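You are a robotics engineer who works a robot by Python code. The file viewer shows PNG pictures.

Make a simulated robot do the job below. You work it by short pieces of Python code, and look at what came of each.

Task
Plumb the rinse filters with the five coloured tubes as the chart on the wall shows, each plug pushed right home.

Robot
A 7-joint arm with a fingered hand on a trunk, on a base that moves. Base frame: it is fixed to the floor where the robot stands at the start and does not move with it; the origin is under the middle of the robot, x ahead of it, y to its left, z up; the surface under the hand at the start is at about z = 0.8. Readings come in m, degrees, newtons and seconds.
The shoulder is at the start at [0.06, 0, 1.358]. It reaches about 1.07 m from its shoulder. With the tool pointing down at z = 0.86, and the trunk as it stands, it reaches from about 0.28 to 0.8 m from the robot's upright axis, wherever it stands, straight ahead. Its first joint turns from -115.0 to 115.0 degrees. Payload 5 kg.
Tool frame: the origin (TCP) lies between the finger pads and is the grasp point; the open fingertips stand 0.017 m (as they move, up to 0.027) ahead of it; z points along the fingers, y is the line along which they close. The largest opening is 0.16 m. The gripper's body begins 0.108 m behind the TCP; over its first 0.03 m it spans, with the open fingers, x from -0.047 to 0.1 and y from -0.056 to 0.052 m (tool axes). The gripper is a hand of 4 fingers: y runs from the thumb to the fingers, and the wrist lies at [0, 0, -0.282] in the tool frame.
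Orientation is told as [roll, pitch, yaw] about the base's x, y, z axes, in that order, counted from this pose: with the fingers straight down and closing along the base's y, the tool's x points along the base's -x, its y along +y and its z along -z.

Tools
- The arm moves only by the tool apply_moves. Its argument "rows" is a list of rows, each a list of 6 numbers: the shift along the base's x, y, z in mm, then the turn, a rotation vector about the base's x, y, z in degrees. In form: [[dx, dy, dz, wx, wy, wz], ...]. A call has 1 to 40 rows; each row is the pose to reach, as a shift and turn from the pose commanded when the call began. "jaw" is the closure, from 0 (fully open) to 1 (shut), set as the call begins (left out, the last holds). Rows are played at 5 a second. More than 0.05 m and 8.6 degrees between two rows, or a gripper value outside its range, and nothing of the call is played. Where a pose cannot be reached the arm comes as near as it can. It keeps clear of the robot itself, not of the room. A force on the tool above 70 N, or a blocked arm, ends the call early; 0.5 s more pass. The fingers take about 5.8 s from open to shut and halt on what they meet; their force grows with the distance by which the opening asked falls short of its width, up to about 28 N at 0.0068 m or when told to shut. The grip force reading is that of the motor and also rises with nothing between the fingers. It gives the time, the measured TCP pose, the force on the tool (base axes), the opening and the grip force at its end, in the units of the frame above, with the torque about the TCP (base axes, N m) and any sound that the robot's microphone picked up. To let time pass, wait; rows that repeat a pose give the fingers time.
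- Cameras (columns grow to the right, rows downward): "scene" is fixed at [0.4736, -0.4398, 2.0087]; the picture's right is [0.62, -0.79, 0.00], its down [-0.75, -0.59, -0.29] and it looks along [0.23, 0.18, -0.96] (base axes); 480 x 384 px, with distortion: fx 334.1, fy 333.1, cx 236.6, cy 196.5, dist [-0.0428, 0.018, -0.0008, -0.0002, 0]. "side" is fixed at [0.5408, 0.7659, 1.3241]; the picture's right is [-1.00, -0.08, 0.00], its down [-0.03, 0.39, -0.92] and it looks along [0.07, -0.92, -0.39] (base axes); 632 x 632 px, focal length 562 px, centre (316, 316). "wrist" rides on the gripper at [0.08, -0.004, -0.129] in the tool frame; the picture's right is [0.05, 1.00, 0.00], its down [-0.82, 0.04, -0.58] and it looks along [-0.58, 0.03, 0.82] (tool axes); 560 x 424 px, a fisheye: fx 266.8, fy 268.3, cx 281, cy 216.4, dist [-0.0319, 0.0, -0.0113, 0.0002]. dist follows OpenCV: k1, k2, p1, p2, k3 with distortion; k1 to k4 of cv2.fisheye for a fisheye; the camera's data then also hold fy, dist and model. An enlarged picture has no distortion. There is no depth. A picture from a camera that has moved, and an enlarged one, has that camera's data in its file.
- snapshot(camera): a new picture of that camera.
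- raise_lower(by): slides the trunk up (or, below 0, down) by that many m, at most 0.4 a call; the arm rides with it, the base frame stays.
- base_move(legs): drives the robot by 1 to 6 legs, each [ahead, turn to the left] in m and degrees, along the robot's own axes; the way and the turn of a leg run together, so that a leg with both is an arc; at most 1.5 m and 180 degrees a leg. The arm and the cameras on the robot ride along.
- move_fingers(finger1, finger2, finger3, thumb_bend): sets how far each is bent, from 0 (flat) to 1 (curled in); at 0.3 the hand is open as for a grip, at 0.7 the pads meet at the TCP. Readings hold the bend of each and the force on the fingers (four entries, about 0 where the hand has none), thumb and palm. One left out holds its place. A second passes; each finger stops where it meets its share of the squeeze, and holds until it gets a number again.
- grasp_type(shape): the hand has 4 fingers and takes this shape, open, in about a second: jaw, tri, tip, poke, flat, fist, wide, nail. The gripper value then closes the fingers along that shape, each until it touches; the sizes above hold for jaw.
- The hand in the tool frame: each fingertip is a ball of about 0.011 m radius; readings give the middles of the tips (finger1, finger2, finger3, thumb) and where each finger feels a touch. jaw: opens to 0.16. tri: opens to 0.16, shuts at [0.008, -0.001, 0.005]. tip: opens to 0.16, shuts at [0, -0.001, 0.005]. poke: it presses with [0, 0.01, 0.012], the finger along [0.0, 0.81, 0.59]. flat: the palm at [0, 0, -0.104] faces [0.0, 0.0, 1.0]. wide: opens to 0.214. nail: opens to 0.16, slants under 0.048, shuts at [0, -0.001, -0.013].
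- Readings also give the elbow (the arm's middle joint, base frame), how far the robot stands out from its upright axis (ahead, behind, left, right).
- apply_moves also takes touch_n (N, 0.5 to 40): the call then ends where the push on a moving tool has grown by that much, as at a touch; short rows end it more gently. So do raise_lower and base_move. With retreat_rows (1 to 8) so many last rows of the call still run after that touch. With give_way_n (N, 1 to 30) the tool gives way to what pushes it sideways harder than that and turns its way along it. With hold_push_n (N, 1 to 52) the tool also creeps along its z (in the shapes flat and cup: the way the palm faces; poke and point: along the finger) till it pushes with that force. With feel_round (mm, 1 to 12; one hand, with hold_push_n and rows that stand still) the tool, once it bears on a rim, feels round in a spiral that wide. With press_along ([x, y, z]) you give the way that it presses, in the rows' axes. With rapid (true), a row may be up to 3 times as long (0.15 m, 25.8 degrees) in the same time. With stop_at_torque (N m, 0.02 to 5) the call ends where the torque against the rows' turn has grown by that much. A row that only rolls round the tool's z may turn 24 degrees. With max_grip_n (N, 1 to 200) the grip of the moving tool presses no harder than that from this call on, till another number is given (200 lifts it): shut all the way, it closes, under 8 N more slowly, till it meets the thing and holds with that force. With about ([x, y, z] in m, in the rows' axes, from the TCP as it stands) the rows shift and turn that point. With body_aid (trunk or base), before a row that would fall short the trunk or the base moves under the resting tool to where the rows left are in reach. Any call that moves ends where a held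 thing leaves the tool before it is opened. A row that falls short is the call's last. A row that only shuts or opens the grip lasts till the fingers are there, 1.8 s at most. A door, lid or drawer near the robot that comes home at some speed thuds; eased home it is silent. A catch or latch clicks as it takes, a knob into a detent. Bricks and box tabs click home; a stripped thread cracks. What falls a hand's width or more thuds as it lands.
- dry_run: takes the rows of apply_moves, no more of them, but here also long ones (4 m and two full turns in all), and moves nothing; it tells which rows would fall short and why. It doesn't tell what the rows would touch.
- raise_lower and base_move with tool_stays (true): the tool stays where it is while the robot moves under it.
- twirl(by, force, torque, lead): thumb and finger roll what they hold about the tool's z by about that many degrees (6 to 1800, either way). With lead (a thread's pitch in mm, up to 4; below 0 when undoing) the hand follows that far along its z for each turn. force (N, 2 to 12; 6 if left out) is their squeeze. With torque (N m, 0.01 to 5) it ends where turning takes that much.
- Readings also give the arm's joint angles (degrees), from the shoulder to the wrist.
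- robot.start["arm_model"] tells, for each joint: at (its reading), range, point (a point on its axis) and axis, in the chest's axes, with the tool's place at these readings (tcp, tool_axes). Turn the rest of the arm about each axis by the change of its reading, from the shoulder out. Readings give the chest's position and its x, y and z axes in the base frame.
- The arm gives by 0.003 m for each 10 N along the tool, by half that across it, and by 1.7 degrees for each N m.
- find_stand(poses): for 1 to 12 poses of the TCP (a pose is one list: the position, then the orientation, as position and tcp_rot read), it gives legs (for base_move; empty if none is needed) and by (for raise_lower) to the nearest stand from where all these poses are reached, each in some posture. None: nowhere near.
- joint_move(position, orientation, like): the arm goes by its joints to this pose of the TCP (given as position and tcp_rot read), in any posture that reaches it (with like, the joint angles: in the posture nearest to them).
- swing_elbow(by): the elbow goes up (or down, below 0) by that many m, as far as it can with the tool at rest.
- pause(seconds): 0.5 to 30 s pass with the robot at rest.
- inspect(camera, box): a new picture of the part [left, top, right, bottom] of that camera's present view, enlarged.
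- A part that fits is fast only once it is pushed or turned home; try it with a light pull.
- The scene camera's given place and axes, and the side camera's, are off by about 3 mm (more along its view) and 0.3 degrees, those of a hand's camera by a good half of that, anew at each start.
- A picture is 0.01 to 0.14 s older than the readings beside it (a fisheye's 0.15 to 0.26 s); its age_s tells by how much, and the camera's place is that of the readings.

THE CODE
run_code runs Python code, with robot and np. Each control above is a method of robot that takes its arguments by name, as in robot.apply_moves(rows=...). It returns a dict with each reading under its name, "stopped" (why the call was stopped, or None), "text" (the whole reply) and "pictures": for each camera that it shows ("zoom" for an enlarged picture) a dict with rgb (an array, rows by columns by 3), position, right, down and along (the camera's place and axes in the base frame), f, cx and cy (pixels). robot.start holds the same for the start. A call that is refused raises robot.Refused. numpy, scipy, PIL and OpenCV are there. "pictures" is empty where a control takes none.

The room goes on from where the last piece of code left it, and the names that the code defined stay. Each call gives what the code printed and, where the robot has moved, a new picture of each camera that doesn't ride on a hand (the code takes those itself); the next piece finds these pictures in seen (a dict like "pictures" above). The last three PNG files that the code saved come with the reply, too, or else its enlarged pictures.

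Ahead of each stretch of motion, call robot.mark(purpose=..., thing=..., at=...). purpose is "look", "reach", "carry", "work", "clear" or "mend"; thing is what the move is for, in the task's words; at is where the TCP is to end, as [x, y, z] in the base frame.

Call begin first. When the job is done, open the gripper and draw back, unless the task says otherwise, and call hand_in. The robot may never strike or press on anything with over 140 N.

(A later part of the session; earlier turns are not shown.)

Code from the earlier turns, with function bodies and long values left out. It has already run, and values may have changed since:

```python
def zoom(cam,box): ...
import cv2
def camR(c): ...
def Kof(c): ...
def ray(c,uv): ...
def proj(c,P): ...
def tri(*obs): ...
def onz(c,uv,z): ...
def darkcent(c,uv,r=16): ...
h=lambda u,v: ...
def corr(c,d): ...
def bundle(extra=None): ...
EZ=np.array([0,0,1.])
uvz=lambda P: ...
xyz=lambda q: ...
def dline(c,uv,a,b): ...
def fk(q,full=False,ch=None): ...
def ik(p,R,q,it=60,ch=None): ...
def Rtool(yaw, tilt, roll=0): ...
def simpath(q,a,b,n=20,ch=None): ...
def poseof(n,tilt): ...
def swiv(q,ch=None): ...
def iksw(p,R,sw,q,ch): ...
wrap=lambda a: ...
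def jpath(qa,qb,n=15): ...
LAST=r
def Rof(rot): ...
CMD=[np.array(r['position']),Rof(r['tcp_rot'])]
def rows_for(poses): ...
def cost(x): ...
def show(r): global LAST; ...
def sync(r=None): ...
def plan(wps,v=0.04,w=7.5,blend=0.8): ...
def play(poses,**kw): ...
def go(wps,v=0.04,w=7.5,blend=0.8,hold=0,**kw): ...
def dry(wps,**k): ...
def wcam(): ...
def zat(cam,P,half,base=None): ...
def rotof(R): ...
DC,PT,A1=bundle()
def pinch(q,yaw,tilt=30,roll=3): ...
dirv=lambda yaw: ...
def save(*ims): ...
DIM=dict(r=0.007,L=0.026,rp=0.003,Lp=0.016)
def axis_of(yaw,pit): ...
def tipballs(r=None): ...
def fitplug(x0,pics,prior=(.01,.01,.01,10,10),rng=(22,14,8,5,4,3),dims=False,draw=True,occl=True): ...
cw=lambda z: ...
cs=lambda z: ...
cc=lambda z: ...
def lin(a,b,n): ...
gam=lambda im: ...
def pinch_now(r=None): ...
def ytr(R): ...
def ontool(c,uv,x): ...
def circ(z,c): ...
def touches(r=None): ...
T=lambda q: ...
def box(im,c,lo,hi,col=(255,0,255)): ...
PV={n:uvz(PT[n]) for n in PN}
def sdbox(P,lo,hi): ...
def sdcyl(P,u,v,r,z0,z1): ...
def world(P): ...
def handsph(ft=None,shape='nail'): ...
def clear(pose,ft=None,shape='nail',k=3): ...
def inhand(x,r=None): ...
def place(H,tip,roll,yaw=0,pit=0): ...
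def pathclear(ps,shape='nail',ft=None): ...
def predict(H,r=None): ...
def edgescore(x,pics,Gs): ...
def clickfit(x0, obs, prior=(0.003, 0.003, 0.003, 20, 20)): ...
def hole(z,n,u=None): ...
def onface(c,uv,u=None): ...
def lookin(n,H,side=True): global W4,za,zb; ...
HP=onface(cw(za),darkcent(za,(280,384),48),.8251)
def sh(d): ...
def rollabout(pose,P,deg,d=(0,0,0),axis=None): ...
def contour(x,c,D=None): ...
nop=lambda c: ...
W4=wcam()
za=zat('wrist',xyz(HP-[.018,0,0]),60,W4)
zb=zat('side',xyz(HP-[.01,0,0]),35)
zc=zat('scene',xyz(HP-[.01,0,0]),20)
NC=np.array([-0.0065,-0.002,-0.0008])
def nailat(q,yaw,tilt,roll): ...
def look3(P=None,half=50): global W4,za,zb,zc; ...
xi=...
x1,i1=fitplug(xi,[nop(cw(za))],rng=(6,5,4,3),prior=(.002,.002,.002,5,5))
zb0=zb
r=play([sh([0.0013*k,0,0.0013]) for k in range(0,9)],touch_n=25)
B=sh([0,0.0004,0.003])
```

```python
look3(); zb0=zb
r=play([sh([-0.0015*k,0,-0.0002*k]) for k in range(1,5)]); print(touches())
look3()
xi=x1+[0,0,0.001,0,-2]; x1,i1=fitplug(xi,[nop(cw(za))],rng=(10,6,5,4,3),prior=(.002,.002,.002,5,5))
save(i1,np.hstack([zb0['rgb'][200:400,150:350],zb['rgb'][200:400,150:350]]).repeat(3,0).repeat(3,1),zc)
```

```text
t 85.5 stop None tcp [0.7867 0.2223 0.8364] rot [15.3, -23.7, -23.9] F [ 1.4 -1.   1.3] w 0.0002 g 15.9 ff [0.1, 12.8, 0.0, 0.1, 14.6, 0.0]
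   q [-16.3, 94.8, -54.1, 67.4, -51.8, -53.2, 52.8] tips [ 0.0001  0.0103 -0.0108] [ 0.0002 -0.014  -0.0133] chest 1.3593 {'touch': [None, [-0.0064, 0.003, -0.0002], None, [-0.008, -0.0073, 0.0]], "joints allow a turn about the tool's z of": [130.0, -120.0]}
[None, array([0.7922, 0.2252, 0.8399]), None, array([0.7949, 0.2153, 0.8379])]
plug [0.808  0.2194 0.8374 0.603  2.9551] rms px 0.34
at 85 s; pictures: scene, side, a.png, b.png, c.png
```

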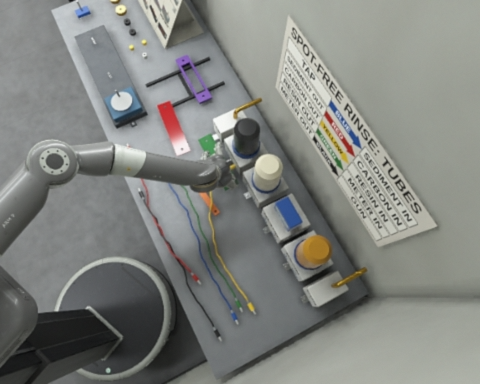

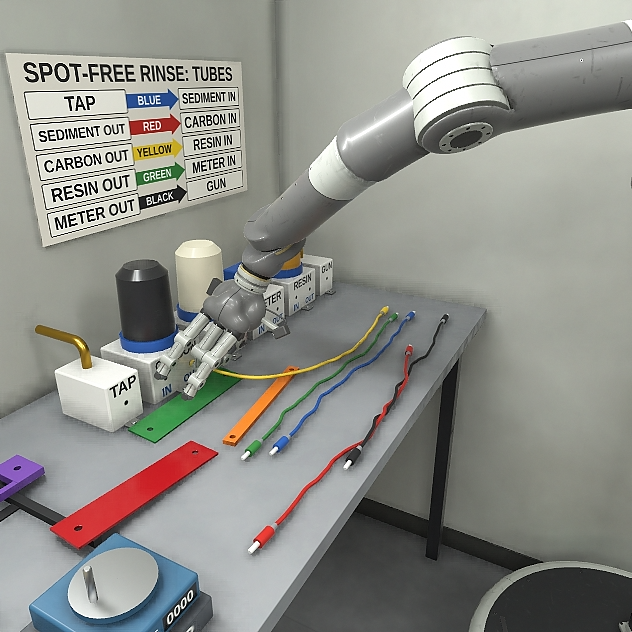

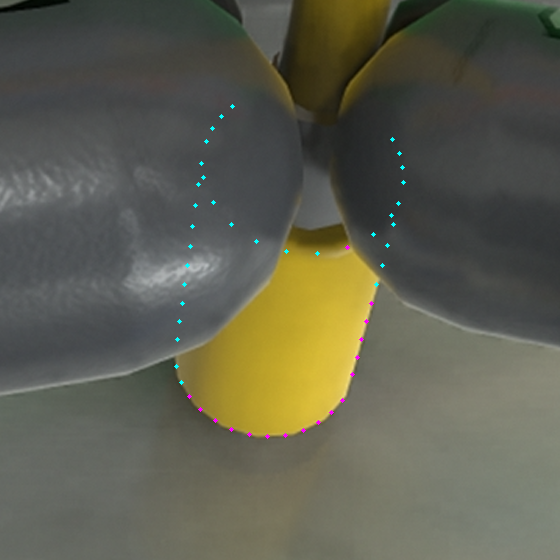

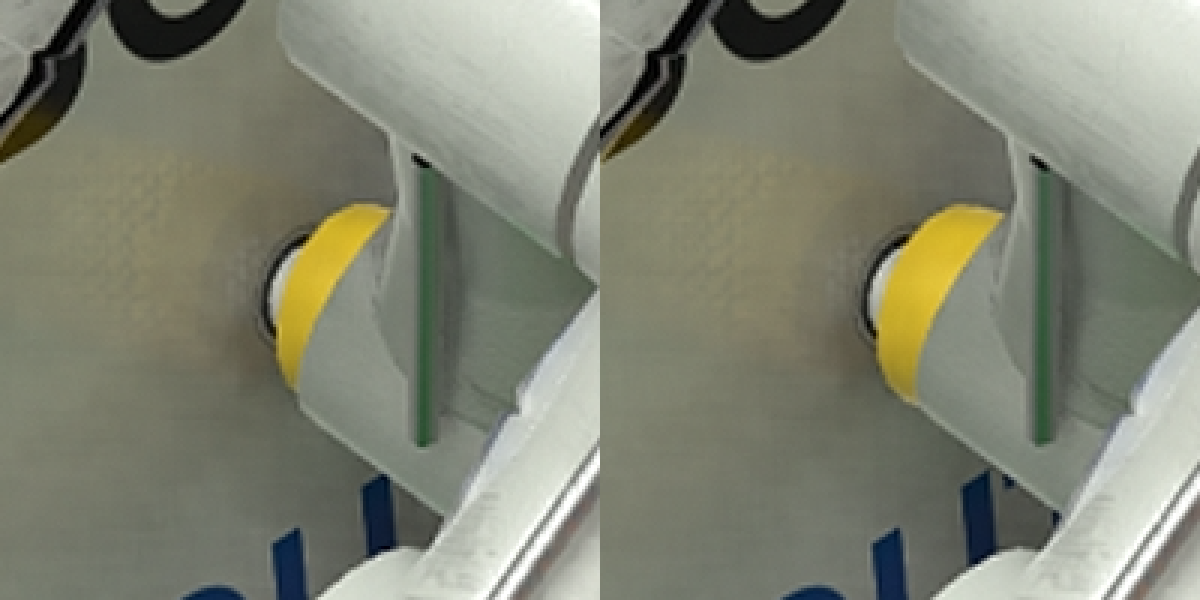

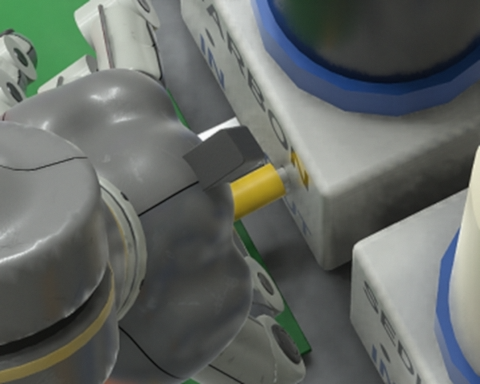

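```python
zb0=zb
r=play([sh([0.002*k,0,0.0003]) for k in range(1,12)],max_grip_n=20); print(touches(),r['torque'])
look3()
save(za,np.hstack([zb0['rgb'][200:400,150:350],zb['rgb'][200:400,150:350]]).repeat(3,0).repeat(3,1),zc)
```

```text
t 87.7 stop None tcp [0.794  0.2218 0.8336] rot [15.0, -23.1, -23.6] F [-34.3  -1.4   3.4] w 0.0002 g 19.9 ff [0.0, 23.9, 0.1, 0.0, 40.5, 0.1]
   q [-14.7, 95.6, -54.4, 63.9, -54.5, -53.2, 55.7] tips [ 0.0002  0.0111 -0.0101] [ 0.0002 -0.014  -0.0133] chest 1.3593 {'touch': [None, [-0.0051, 0.0031, -0.0019], None, [-0.0069, -0.0075, -0.001]], "joints allow a turn about the tool's z of": [120.0, -140.0], 'heard': 'snap'}
[None, array([0.7976, 0.2243, 0.838 ]), None, array([0.8008, 0.2143, 0.8354])] [0.04, -0.06, -0.21]
at 88 s; pictures: scene, side, a.png, b.png, c.png
```

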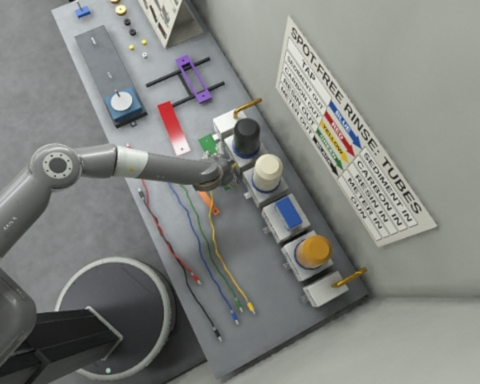

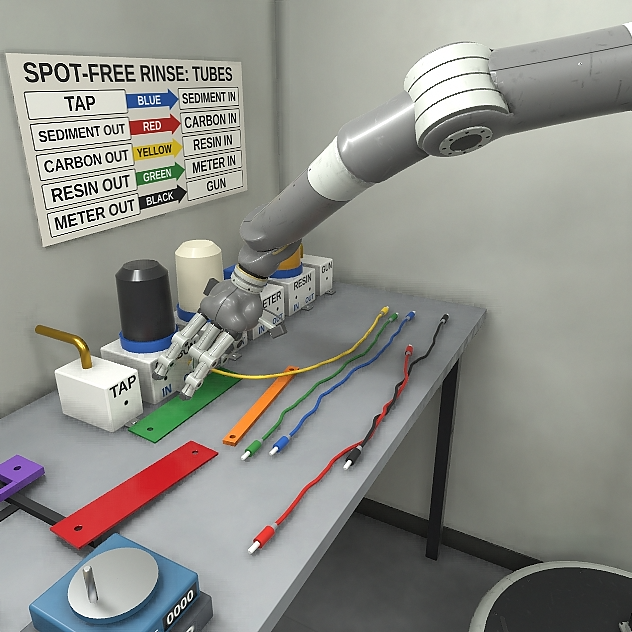

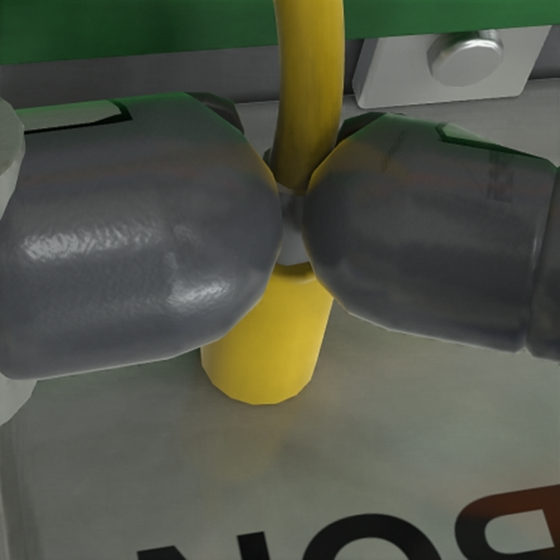

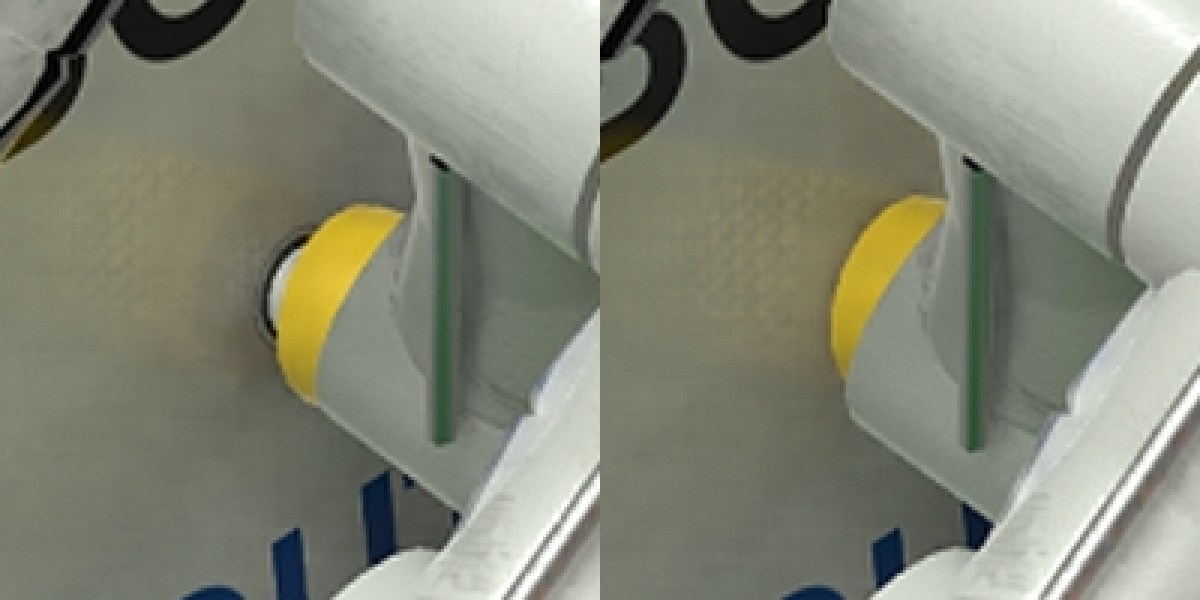

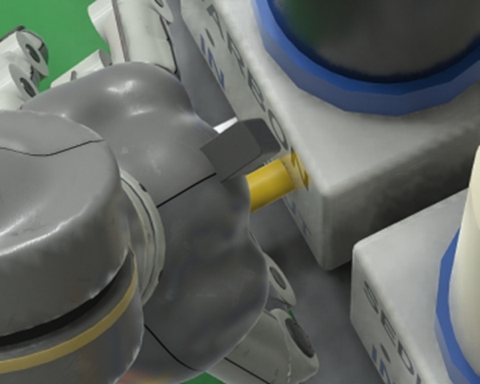

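```python
zb0=zb
r=play([sh([-d,0,0]) for d in (0.006,0.012,0.016,0.0185,0.020)]); print(touches())
zb=zat('side',xyz(HP-[.018,0,0]),35)
zs=zoom('side',[350,275,420,345]); zt=zoom('scene',[215,280,275,328])
save(np.hstack([zb0['rgb'][200:400,150:350],zb['rgb'][200:400,150:350]]).repeat(2,0).repeat(2,1),zs,zt)
```

```text
t 89.1 stop None tcp [0.7912 0.2212 0.8364] rot [15.3, -23.6, -23.8] F [ 2.9 -0.7  1.3] w 0.0002 g 20.1 ff [0.0, 15.5, 0.0, 0.1, 17.7, 0.1]
   q [-15.9, 94.6, -53.7, 66.9, -52.6, -52.8, 52.9] tips [-0.0001  0.0095 -0.0113] [-0.0004 -0.015  -0.0121] chest 1.3588 {'touch': [None, [-0.0061, 0.0023, -0.0013], None, [-0.008, -0.0075, -0.0003]], "joints allow a turn about the tool's z of": [130.0, -130.0]}
[None, array([0.796 , 0.2232, 0.8405]), None, array([0.7992, 0.214 , 0.8381])]
at 89 s; pictures: scene, side, a.png, b.png, c.png
```

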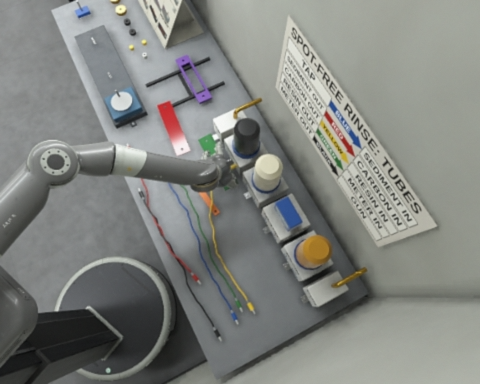

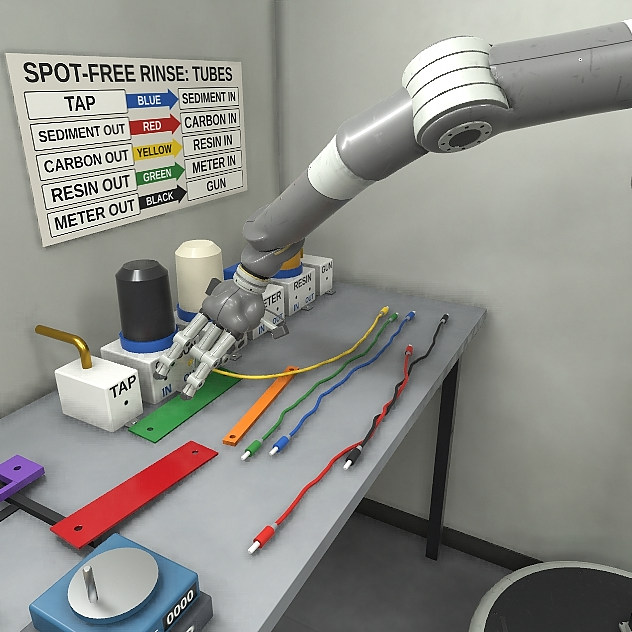

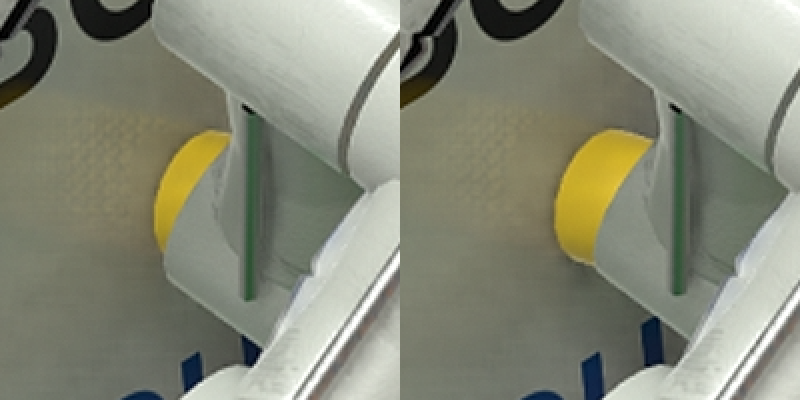

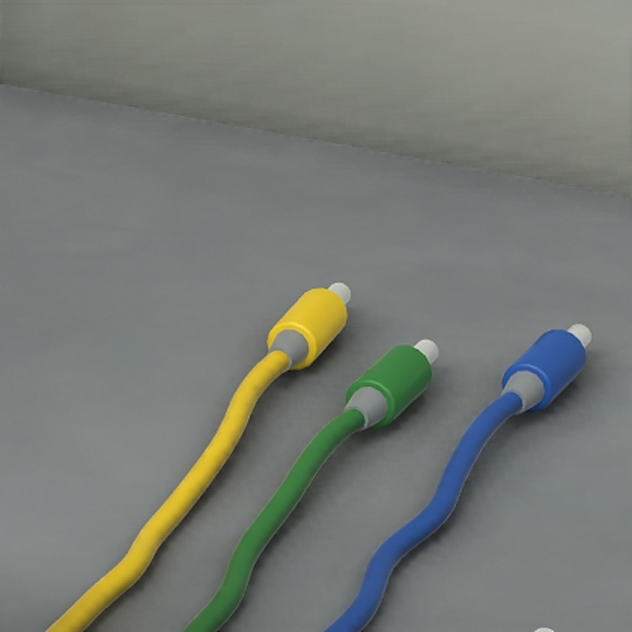

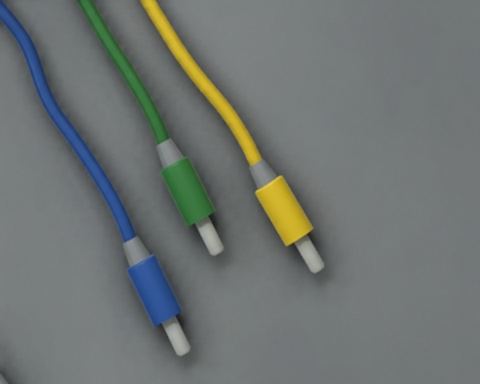

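```python
ZP=0.8058
def fromscene(z,tip,cone):
    a=uvz(onz(cc(z),tip,ZP)); b=uvz(onz(cc(z),cone,ZP)); d=(a-b)/np.linalg.norm(a-b); print('len',np.linalg.norm(a-b))
    return np.r_[(a+b)/2-0.003*d,np.degrees(np.arctan2(d[1],d[0])),0]
xy_=fromscene(zt,(319,271),(256,164)); xg=fromscene(zt,(218,254),(163,142)); print(xy_,xg)
TILT,ROLL=22,5.5
def conepose(x,dz=0.0,back=0.0015):
    q=np.r_[x[:2],ZP+dz]-(DIM['L']/2+back)*dirv(x[3]); return nailat(q,x[3],TILT,ROLL)
sync()
robot.mark(purpose='clear',thing='yellow tube plug in CARBON OUT',at=xyz([0.76,0.21,0.875]).tolist())
r=play([tuple(CMD)],jaw=0.885)
robot.mark(purpose='reach',thing='right plug of the green tube',at=xyz(xg[:3]).tolist())
wp=[nailat([0.775,0.21,0.875],5,24,12),nailat([0.68,0.05,0.89],-25,22,8),nailat([0.61,-0.19,0.855],-85,22,5.5),conepose(xg,0.016)]
ps=plan(wp,v=.035,w=7); print(pathclear(ps)); t=dry(wp); print(t)
if t.startswith('every') and pathclear(ps)[0]>5:
    r=play(ps); look3(xg[:3]-0.008*dirv(xg[3]),55)
    x1,i1=fitplug(xg,[cw(za)],prior=(.003,.003,.001,5,.5)); save(np.hstack([za['rgb'],i1]),zb,cv2.resize(W4['rgb'],None,fx=2,fy=2))
```

```text
len 0.051713745753826736
len 0.052232889864743184
[  0.6359  -0.2592   0.8058 -86.2133   0.    ] [  0.6025  -0.2325   0.8058 -90.2821   0.    ]
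t 90.3 stop None tcp [0.7887 0.223  0.8348] rot [15.2, -23.7, -23.7] F [ 0.2 -0.8 -0.2] w 0.0183 g 0.2 ff [0.0, 0.0, 0.0, 0.1, 0.1, 0.1]
   q [-15.9, 94.6, -53.6, 67.0, -52.5, -52.9, 52.7] tips [-0.0005  0.0209 -0.0119] [ 0.0003 -0.0232 -0.0138] chest 1.3588 {'mean force': [1.2, -0.94, 0.31], "joints allow a turn about the tool's z of": [130.0, -130.0]}
(20.7, 'f3-block')
every row is in reach

t 94.4 stop None tcp [ 0.6033 -0.212   0.8173] rot [5.9, -22.0, -116.5] F [ 0.3  0.5 -0.1] w 0.0182 g 0.2 ff [0.0, 0.0, 0.0, 0.1, 0.0, 0.0]
   q [-1.5, 93.0, -52.9, 89.6, -85.3, -35.8, 130.2] tips [-0.0005  0.0209 -0.0119] [-0.0004 -0.0227 -0.0136] chest 1.3614 {"joints allow a turn about the tool's z of": [40.0, -280.0]}
plug [  0.5986  -0.2328   0.8054 -90.3202   0.0426] rms px 0.52
at 94 s; pictures: scene, side, a.png, b.png, c.png
```

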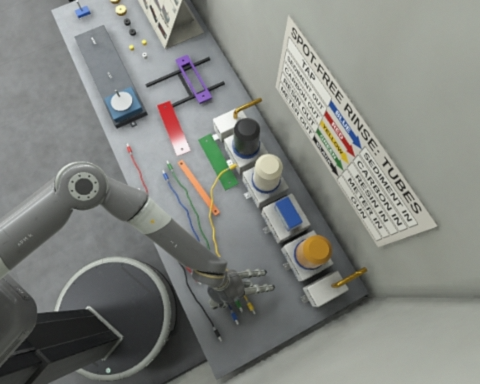

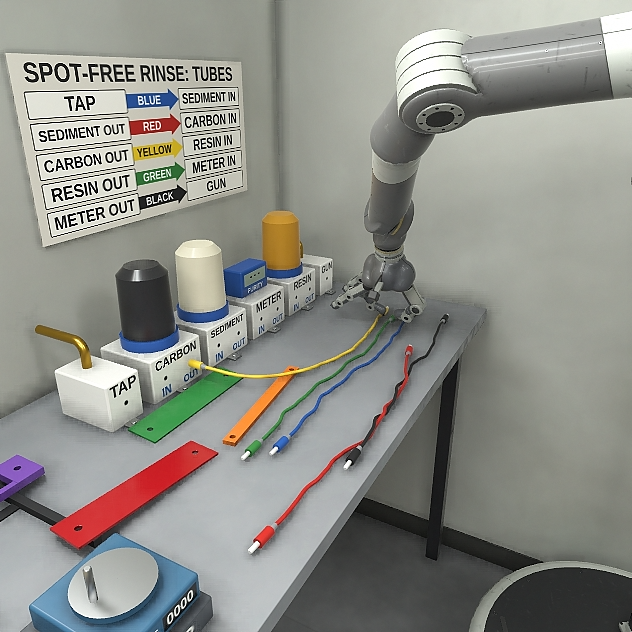

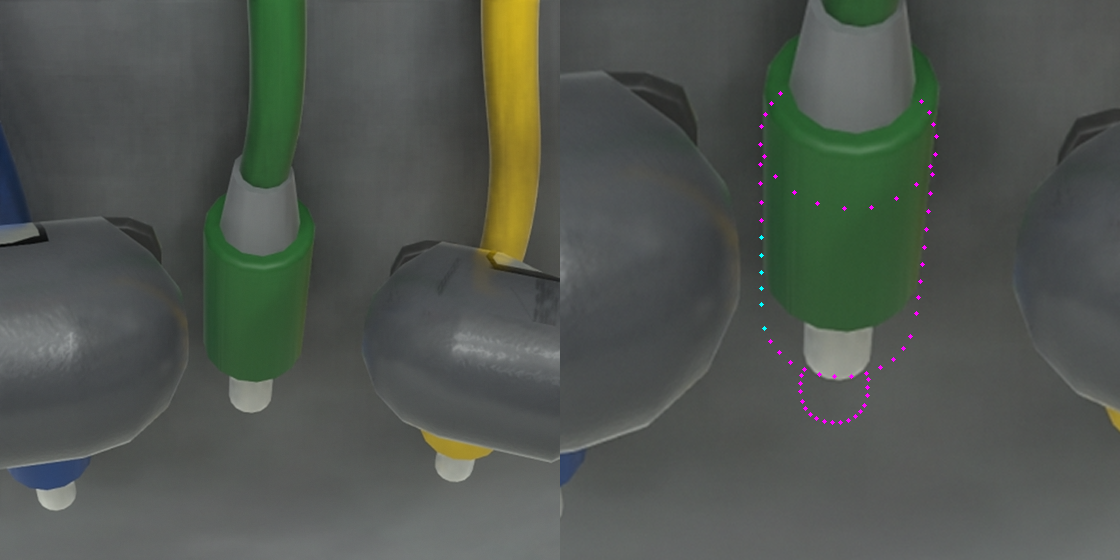

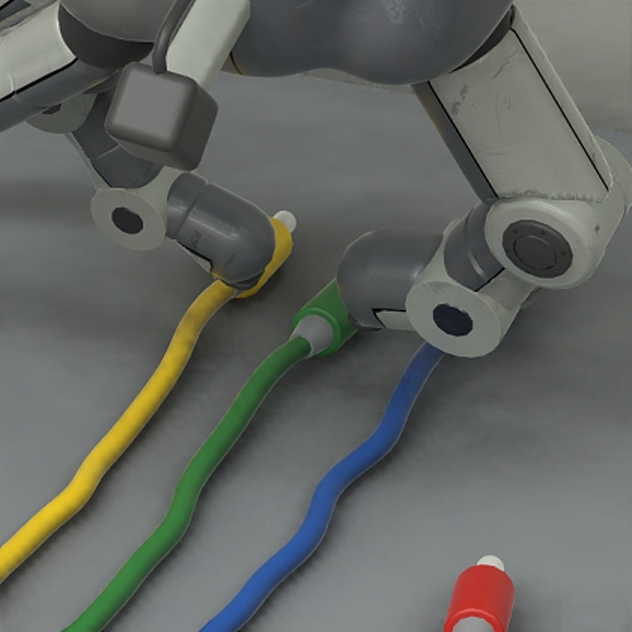

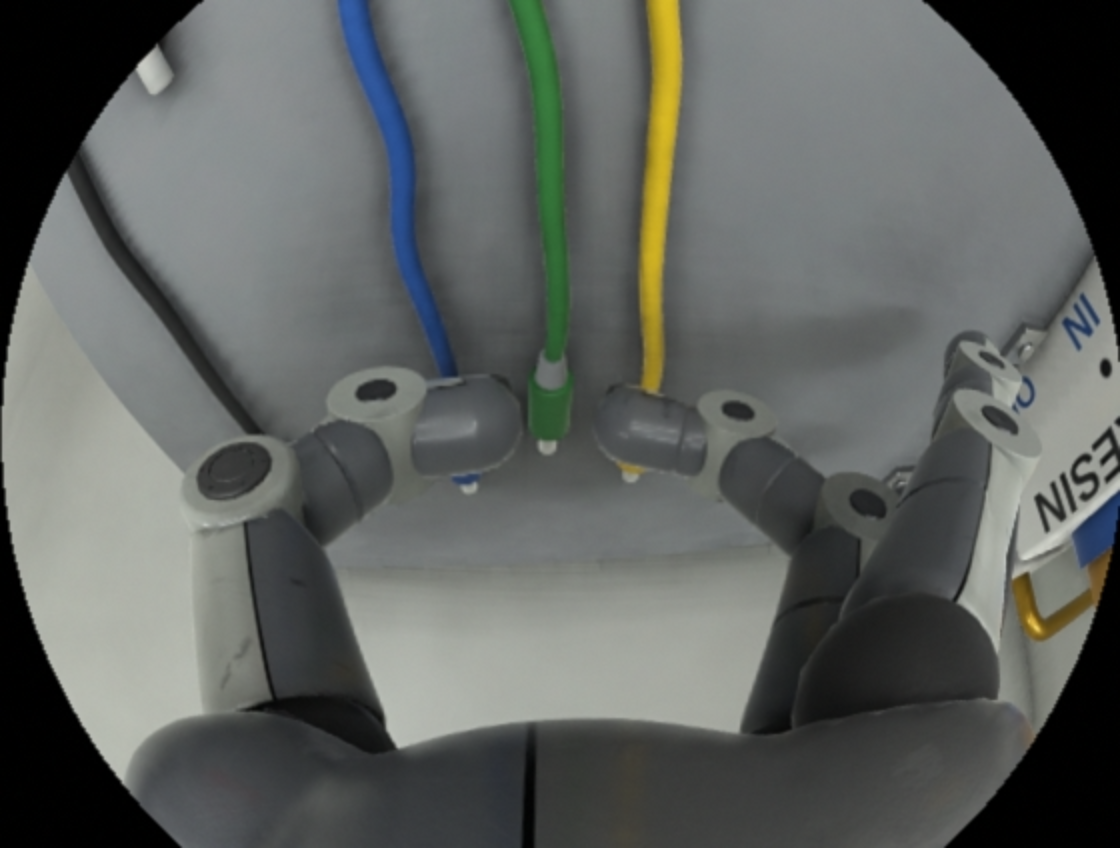

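```python
def colmask(rgb,col):
    h_=cv2.cvtColor(np.ascontiguousarray(rgb),cv2.COLOR_RGB2HSV).astype(int); Hh,S_,V_=h_[...,0],h_[...,1],h_[...,2]
    return {'y':(Hh>15)&(Hh<35)&(S_>130),'g':(Hh>45)&(Hh<80)&(S_>80),'b':(Hh>98)&(Hh<122)&(S_>100),'r':((Hh<9)|(Hh>172))&(S_>120),'k':(V_<KTH)}[col]
KTH=50
def fingermask(c):
    m=np.zeros(c['rgb'].shape[:2],np.uint8); R=Rof(LAST['tcp_rot']); p=np.array(LAST['position']); ft=np.array(LAST['fingertips'])+[.0015,0,.001]
    for i,rad,d in((1,.011,(0,.027,-.008)),(3,.012,(0,-.024,-.007))):
        for t in np.linspace(0,1,8):
            B=p+R@(ft[i]+t*np.array(d)); uv=proj(c,B); cv2.circle(m,(int(uv[0]),int(uv[1])),int((rad+.0003)*c['f']/((B-c['position'])@c['along'])),1,-1)
    return m>0
def tipballs(r=None):
    r=r or LAST; R=Rof(r['tcp_rot']); return [(np.array(r['position'])+R@(np.array(t)+[.0015,0,.001]),rad) for t,rad in zip(r['fingertips'],(.011,.011,.011,.012))]
def regionfit(x0,c,col,sig=(.004,.004,.004,10,10),pw=0.004):
    M=colmask(c['rgb'],col).astype(np.float32)*2-1; M[fingermask(c)]=0
    r,L=DIM['r'],DIM['L']; pts=[]
    for s_ in np.linspace(-L/2+.0005,L/2-.0008,7):
        for t in(-70,-40,0,40,70): pts.append((s_,r,t,1))
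        for t in(-88,88): pts.append((s_,r+.0005,t,-1))
    for t in np.linspace(-70,70,9): pts+=[(L/2+.0008,r,t,-1),(L/2-.0008,r,t,1),(-L/2,.0057,t,1),(-L/2-.001,.005,t,-1)]
    for t in(-120,-100,100,120): pts+=[(-L/2,r-.0006,t,1),(-L/2,r+.0005,t,-1)]
    for s_ in(.004,.008): pts+=[(-L/2-s_,.004,0,-1),(L/2+s_,r,0,-1)]
    pts=np.array(pts); ct,st=np.cos(np.radians(pts[:,2])),np.sin(np.radians(pts[:,2])); Rc=camR(c); o=np.array(c['position'])
    rg=np.random.default_rng(0); x0=np.array(x0,float); sig=np.array(sig); mu=np.zeros(5); Cv=np.eye(5)
    for it,bl in enumerate((8,6,4,3,2,2,1.5,1.5,1.5,1.5)):
        Mb=cv2.GaussianBlur(M,(0,0),bl); Z=rg.multivariate_normal(mu,Cv,1500 if it==0 else 500); X=x0+Z*sig
        y,p=np.radians(X[:,3]),np.radians(X[:,4]); a=xyz(np.c_[np.cos(y)*np.cos(p),np.sin(y)*np.cos(p),np.sin(p)]); C=xyz(X[:,:3]); w=o-C
        e1=w-(w*a).sum(1)[:,None]*a; e1/=np.linalg.norm(e1,axis=1)[:,None]; e2=np.cross(a,e1)
        P=C[:,None]+pts[None,:,0,None]*a[:,None]+(pts[:,1]*ct)[None,:,None]*e1[:,None]+(pts[:,1]*st)[None,:,None]*e2[:,None]
        q=(P-o)@Rc.T; u=np.clip((c['f']*q[...,0]/q[...,2]+c['cx']).round().astype(int),0,M.shape[1]-1); v=np.clip((c['f']*q[...,1]/q[...,2]+c['cy']).round().astype(int),0,M.shape[0]-1)
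        sc=(Mb[v,u]*pts[:,3]).mean(1)-pw*(Z**2).sum(1); el=Z[np.argsort(-sc)[:40]]; mu=el.mean(0); Cv=np.cov(el.T)*1.6+1e-5*np.eye(5)
    print('region',x0+mu*sig,round(sc.max(),2)); return x0+mu*sig
def ontable(x0,col,z=None):
    c=cw(z or za); xi=regionfit(np.r_[x0[:2],ZP,x0[3],0],c,col,(.005,.005,.001,6,1))
    return fitplug(xi,[c],prior=(.003,.003,.002,5,1),rng=(10,7,5,4,3))
x1,i1=ontable(xg,'g'); save(i1)
```

```text
region [  0.599   -0.231    0.8016 -90.8434   0.3814] 0.74
plug [  0.5991  -0.2317   0.8014 -90.2036   0.0495] rms px 0.33
at 94 s; pictures: a.png
```

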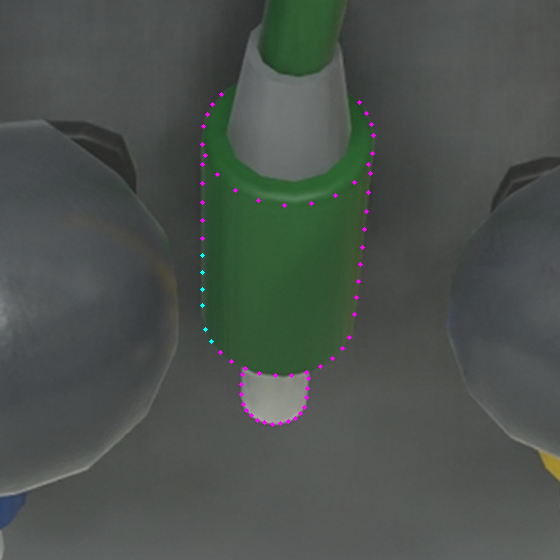

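```python
def conepose(x,dz=0.0,back=0.0015):
    q=np.r_[x[:2],x[2]+dz]-(DIM['L']/2+back)*dirv(x[3]); return nailat(q,x[3],TILT,ROLL)
def relplug(x):
    R=Rof(LAST['tcp_rot']); n=uvz(np.array(LAST['position'])+R@NC); a=uvz(axis_of(x[3],x[4])); d=n-(x[:3]-a*DIM['L']/2); l=np.cross(EZ,a); l/=np.linalg.norm(l)
    print('nail corners vs rear face (ahead, left, up) mm',(np.array([d@a,d@l,d@np.cross(a,l)])*1e3).round(1),'rel tilt/yaw',np.degrees(np.arcsin(inhand(x)[1][[2,1]])).round(1))
def descend(x):
    sync(); A=conepose(x,0.004); B=conepose(x,-0.003)
    r=play(lin(CMD,A,3)+lin(A,B,4),touch_n=2.5); print(touches()); return r
xg=x1; r=descend(xg); look3(xg[:3]-0.012*dirv(xg[3]),55)
xi=regionfit(xg,cw(za),'g',(.002,.002,.001,3,1)); x1,i1=fitplug(xi,[cw(za)],prior=(.003,.003,.002,5,1),rng=(10,7,5,4,3)); relplug(x1); save(np.hstack([za['rgb'],i1]),zb)
```

```text
t 95.8 stop stopped in row 4: the force on the tool changed by as much as was asked; the commanded pose now lies on the row's line, as far along as the tool got tcp [ 0.6007 -0.2119  0.8064] rot [5.9, -22.0, -116.9] F [-0.3 -0.6  1.5] w 0.0186 g 0.1 ff [0.0, 0.1, 0.0, 0.0, 0.0, 0.0]
   q [-1.1, 94.3, -52.3, 88.4, -85.4, -35.1, 131.1] tips [-0.0005  0.0209 -0.0119] [ 0.0003 -0.0205 -0.0142] chest 1.3614 {"joints allow a turn about the tool's z of": [40.0, -260.0], 'stopped in row 4': "the force on the tool changed by as much as was asked; the commanded pose now lies on the row's line, as far along as the tool got"}
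[]
region [  0.6008  -0.2351   0.8027 -90.3693   1.9079] 0.81
plug [  0.6006  -0.2323   0.8046 -90.2154   0.9113] rms px 0.57 
nail corners vs rear face (ahead, left, up) mm [-1.8 -2.3  5.1] rel tilt/yaw [21.2  0.3]
at 96 s; pictures: scene, side, c.png, a.png, b.png
```

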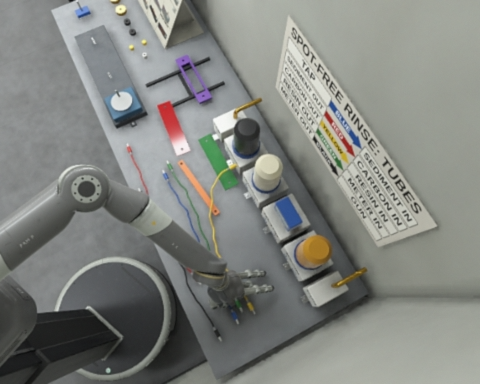

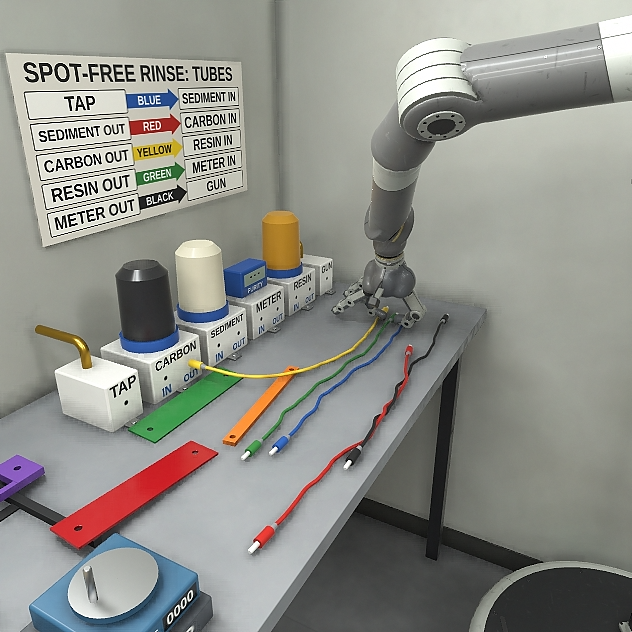

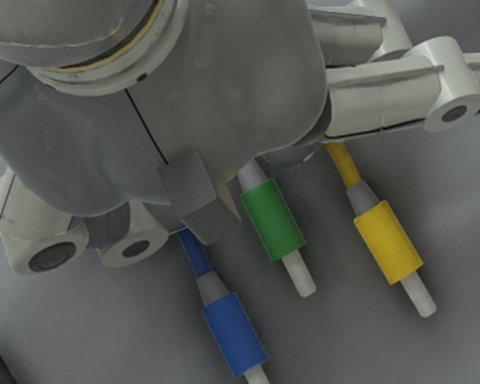

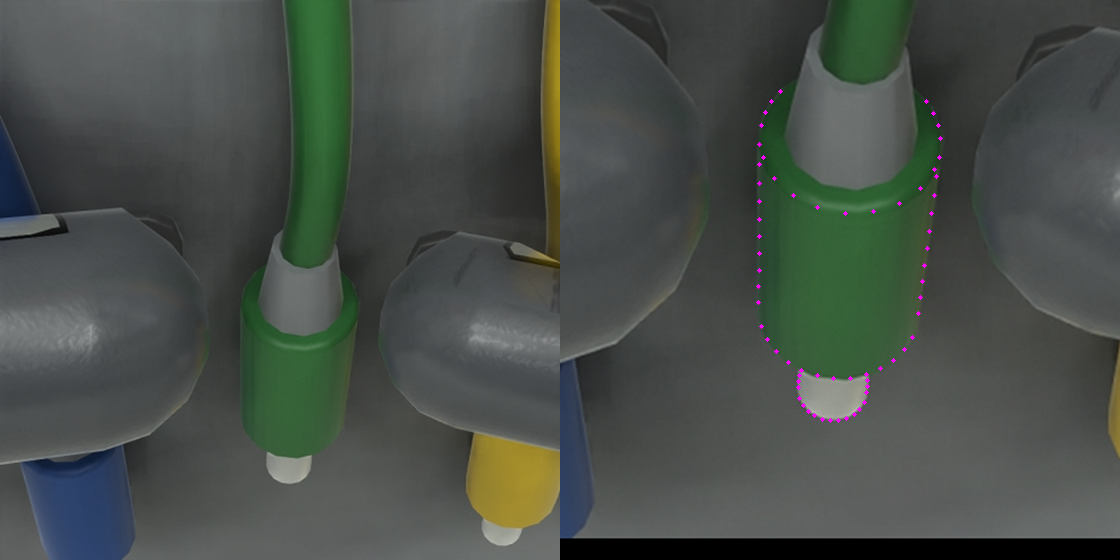

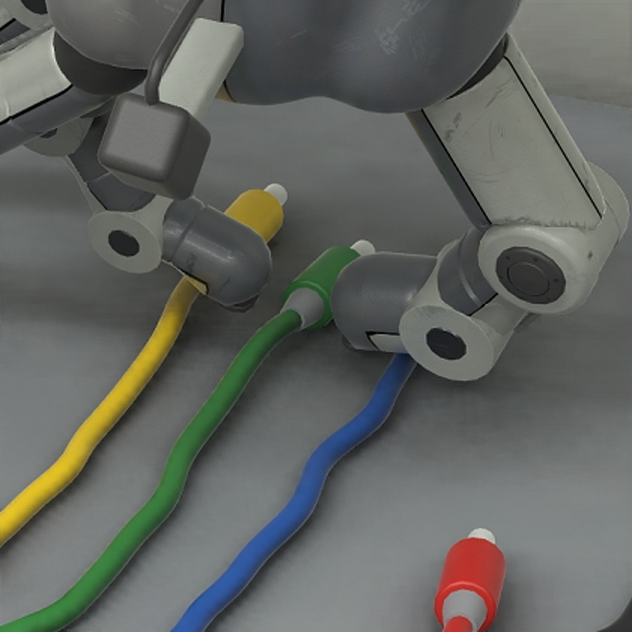

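```python
sync(); xg=x1; TILT,ROLL=13,2.5
B=conepose(xg,0.002,0.0015); print(uvz(B[0]))
r=play(lin(CMD,B,3)); print(touches())
r=play([B]*3,jaw=1.0,max_grip_n=6,hold_push_n=4,press_along=[0,0,-1]); sync(); print(touches(),r['bend'])
look3(xg[:3]-0.012*dirv(xg[3]),50)
xi=regionfit(xg,cw(za),'g',(.002,.002,.001,3,3)); x1,i1=fitplug(xi,[cw(za)],prior=(.003,.003,.002,5,3),rng=(10,7,5,4,3)); relplug(x1); save(np.hstack([za['rgb'],i1]),zb,zc)
```

```text
[ 0.6028 -0.2118  0.8044]
t 96.9 stop None tcp [ 0.6024 -0.2112  0.8032] rot [2.4, -13.2, -115.1] F [ 0.5 -0.6  3.5] w 0.0188 g 0.1 ff [0.0, 0.1, 0.0, 0.0, 0.1, 0.0]
   q [6.1, 91.5, -50.5, 84.6, -86.5, -43.7, 129.6] tips [-0.0005  0.0209 -0.0119] [ 0.     -0.023  -0.0138] chest 1.3614 {"joints allow a turn about the tool's z of": [40.0, -310.0]}
[]
t 99.0 stop None tcp [ 0.6036 -0.2108  0.8053] rot [3.3, -12.9, -115.3] F [1.1 0.4 5.3] w 0.0021 g 5.7 ff [3.7, 5.5, 0.0, 0.0, 5.5, 0.0]
   q [6.4, 91.1, -50.1, 84.9, -85.4, -43.2, 128.2] tips [-0.0004  0.011  -0.0108] [-0.0003 -0.0165 -0.0123] chest 1.3614 {'mean force': [0.02, 0.04, 3.69], 'touch': [[0.032, 0.1111, 0.0038], [-0.0069, 0.0039, -0.0026], None, [-0.0064, -0.0085, -0.0012]], "joints allow a turn about the tool's z of": [40.0, -310.0]}
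[array([ 0.7153, -0.181 ,  0.8007]), array([ 0.6073, -0.2169,  0.8096]), None, array([ 0.595 , -0.2167,  0.8074])] [0.14, 0.74, 0.22, 0.59]
region [  0.602   -0.2335   0.8036 -91.8918   0.912 ] 0.53
plug [  0.6016  -0.2317   0.805  -90.0991  -0.3468] rms px 0.40 
nail corners vs rear face (ahead, left, up) mm [-1.9 -0.2  2.3] rel tilt/yaw [13.3  0.2]
at 99 s; pictures: scene, side, a.png, b.png, c.png
```

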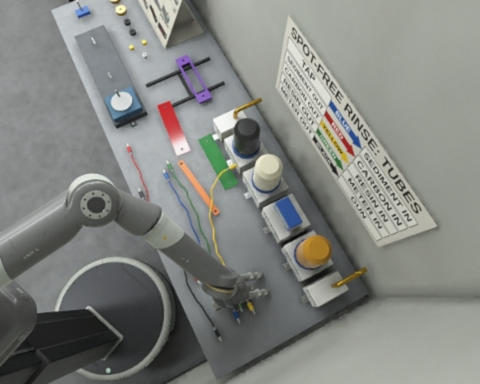

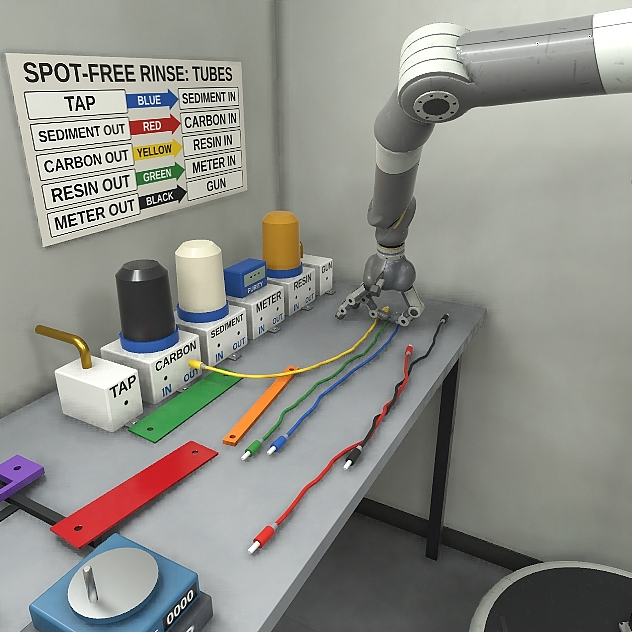

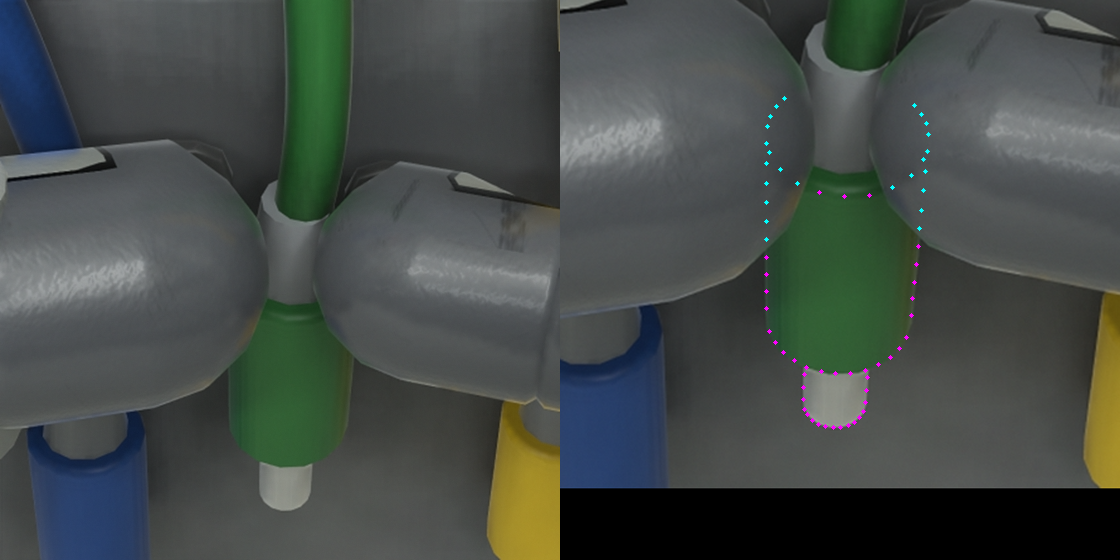

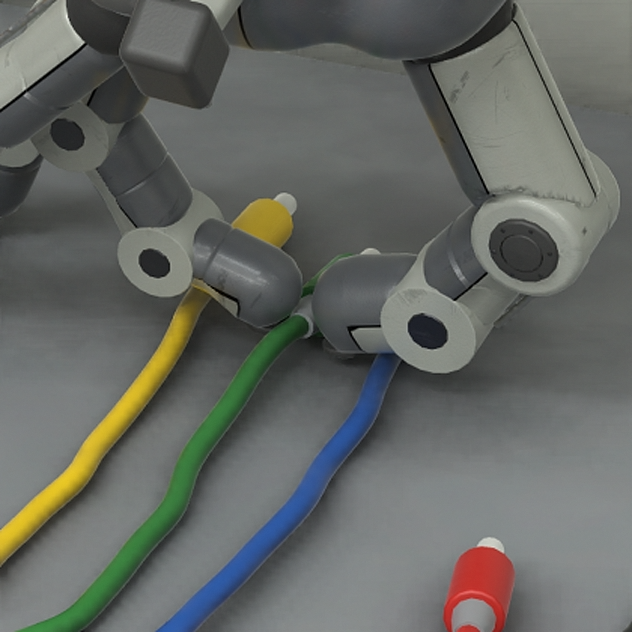

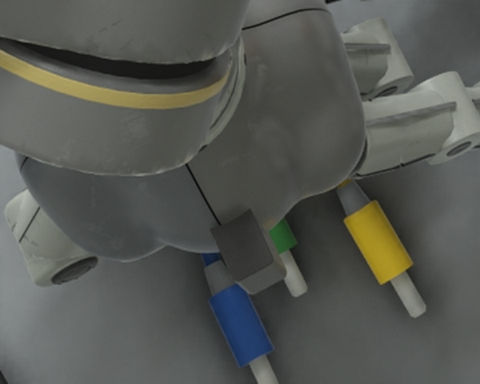

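```python
robot.mark(purpose='mend',thing='right plug of the green tube',at=xyz(xg[:3]).tolist())
NC=np.array([-0.008,-0.002,-0.0008])
xg=x1; sync(); print(ytr(CMD[1]))
TILT,ROLL=12,4.0
B=conepose(xg,0.0008,0.0022); print(uvz(B[0]))
r=play([tuple(CMD),B],jaw=0.885); print(touches(),r['bend'])
look3(xg[:3]-0.012*dirv(xg[3]),50)
x1,i1=fitplug(xg,[cw(za)],prior=(.003,.003,.002,5,1)); relplug(x1); save(np.hstack([za['rgb'],i1]),zb,zc)
```

```text
[-90.3006  12.9207   3.2166]
[ 0.6038 -0.209   0.8035]
t 101.0 stop None tcp [ 0.602  -0.21    0.8022] rot [3.5, -12.5, -114.8] F [ 1.  -0.5  4.5] w 0.0194 g 0.0 ff [0.0, 0.0, 0.0, 0.1, 0.0, 0.1]
   q [6.7, 90.9, -49.6, 85.2, -84.6, -42.9, 126.4] tips [ 0.0001  0.0196 -0.0107] [-0.0004 -0.0223 -0.0149] chest 1.3615 {"joints allow a turn about the tool's z of": [40.0, -310.0]}
[] [0.01, 0.71, 0.03, 0.55]
plug [  0.6007  -0.2293   0.806  -89.925   -0.0113] rms px 0.43 
nail corners vs rear face (ahead, left, up) mm [ 1.1 -0.8 -1.4] rel tilt/yaw [12.5 -0.1]
at 101 s; pictures: scene, side, a.png, b.png, c.png
```

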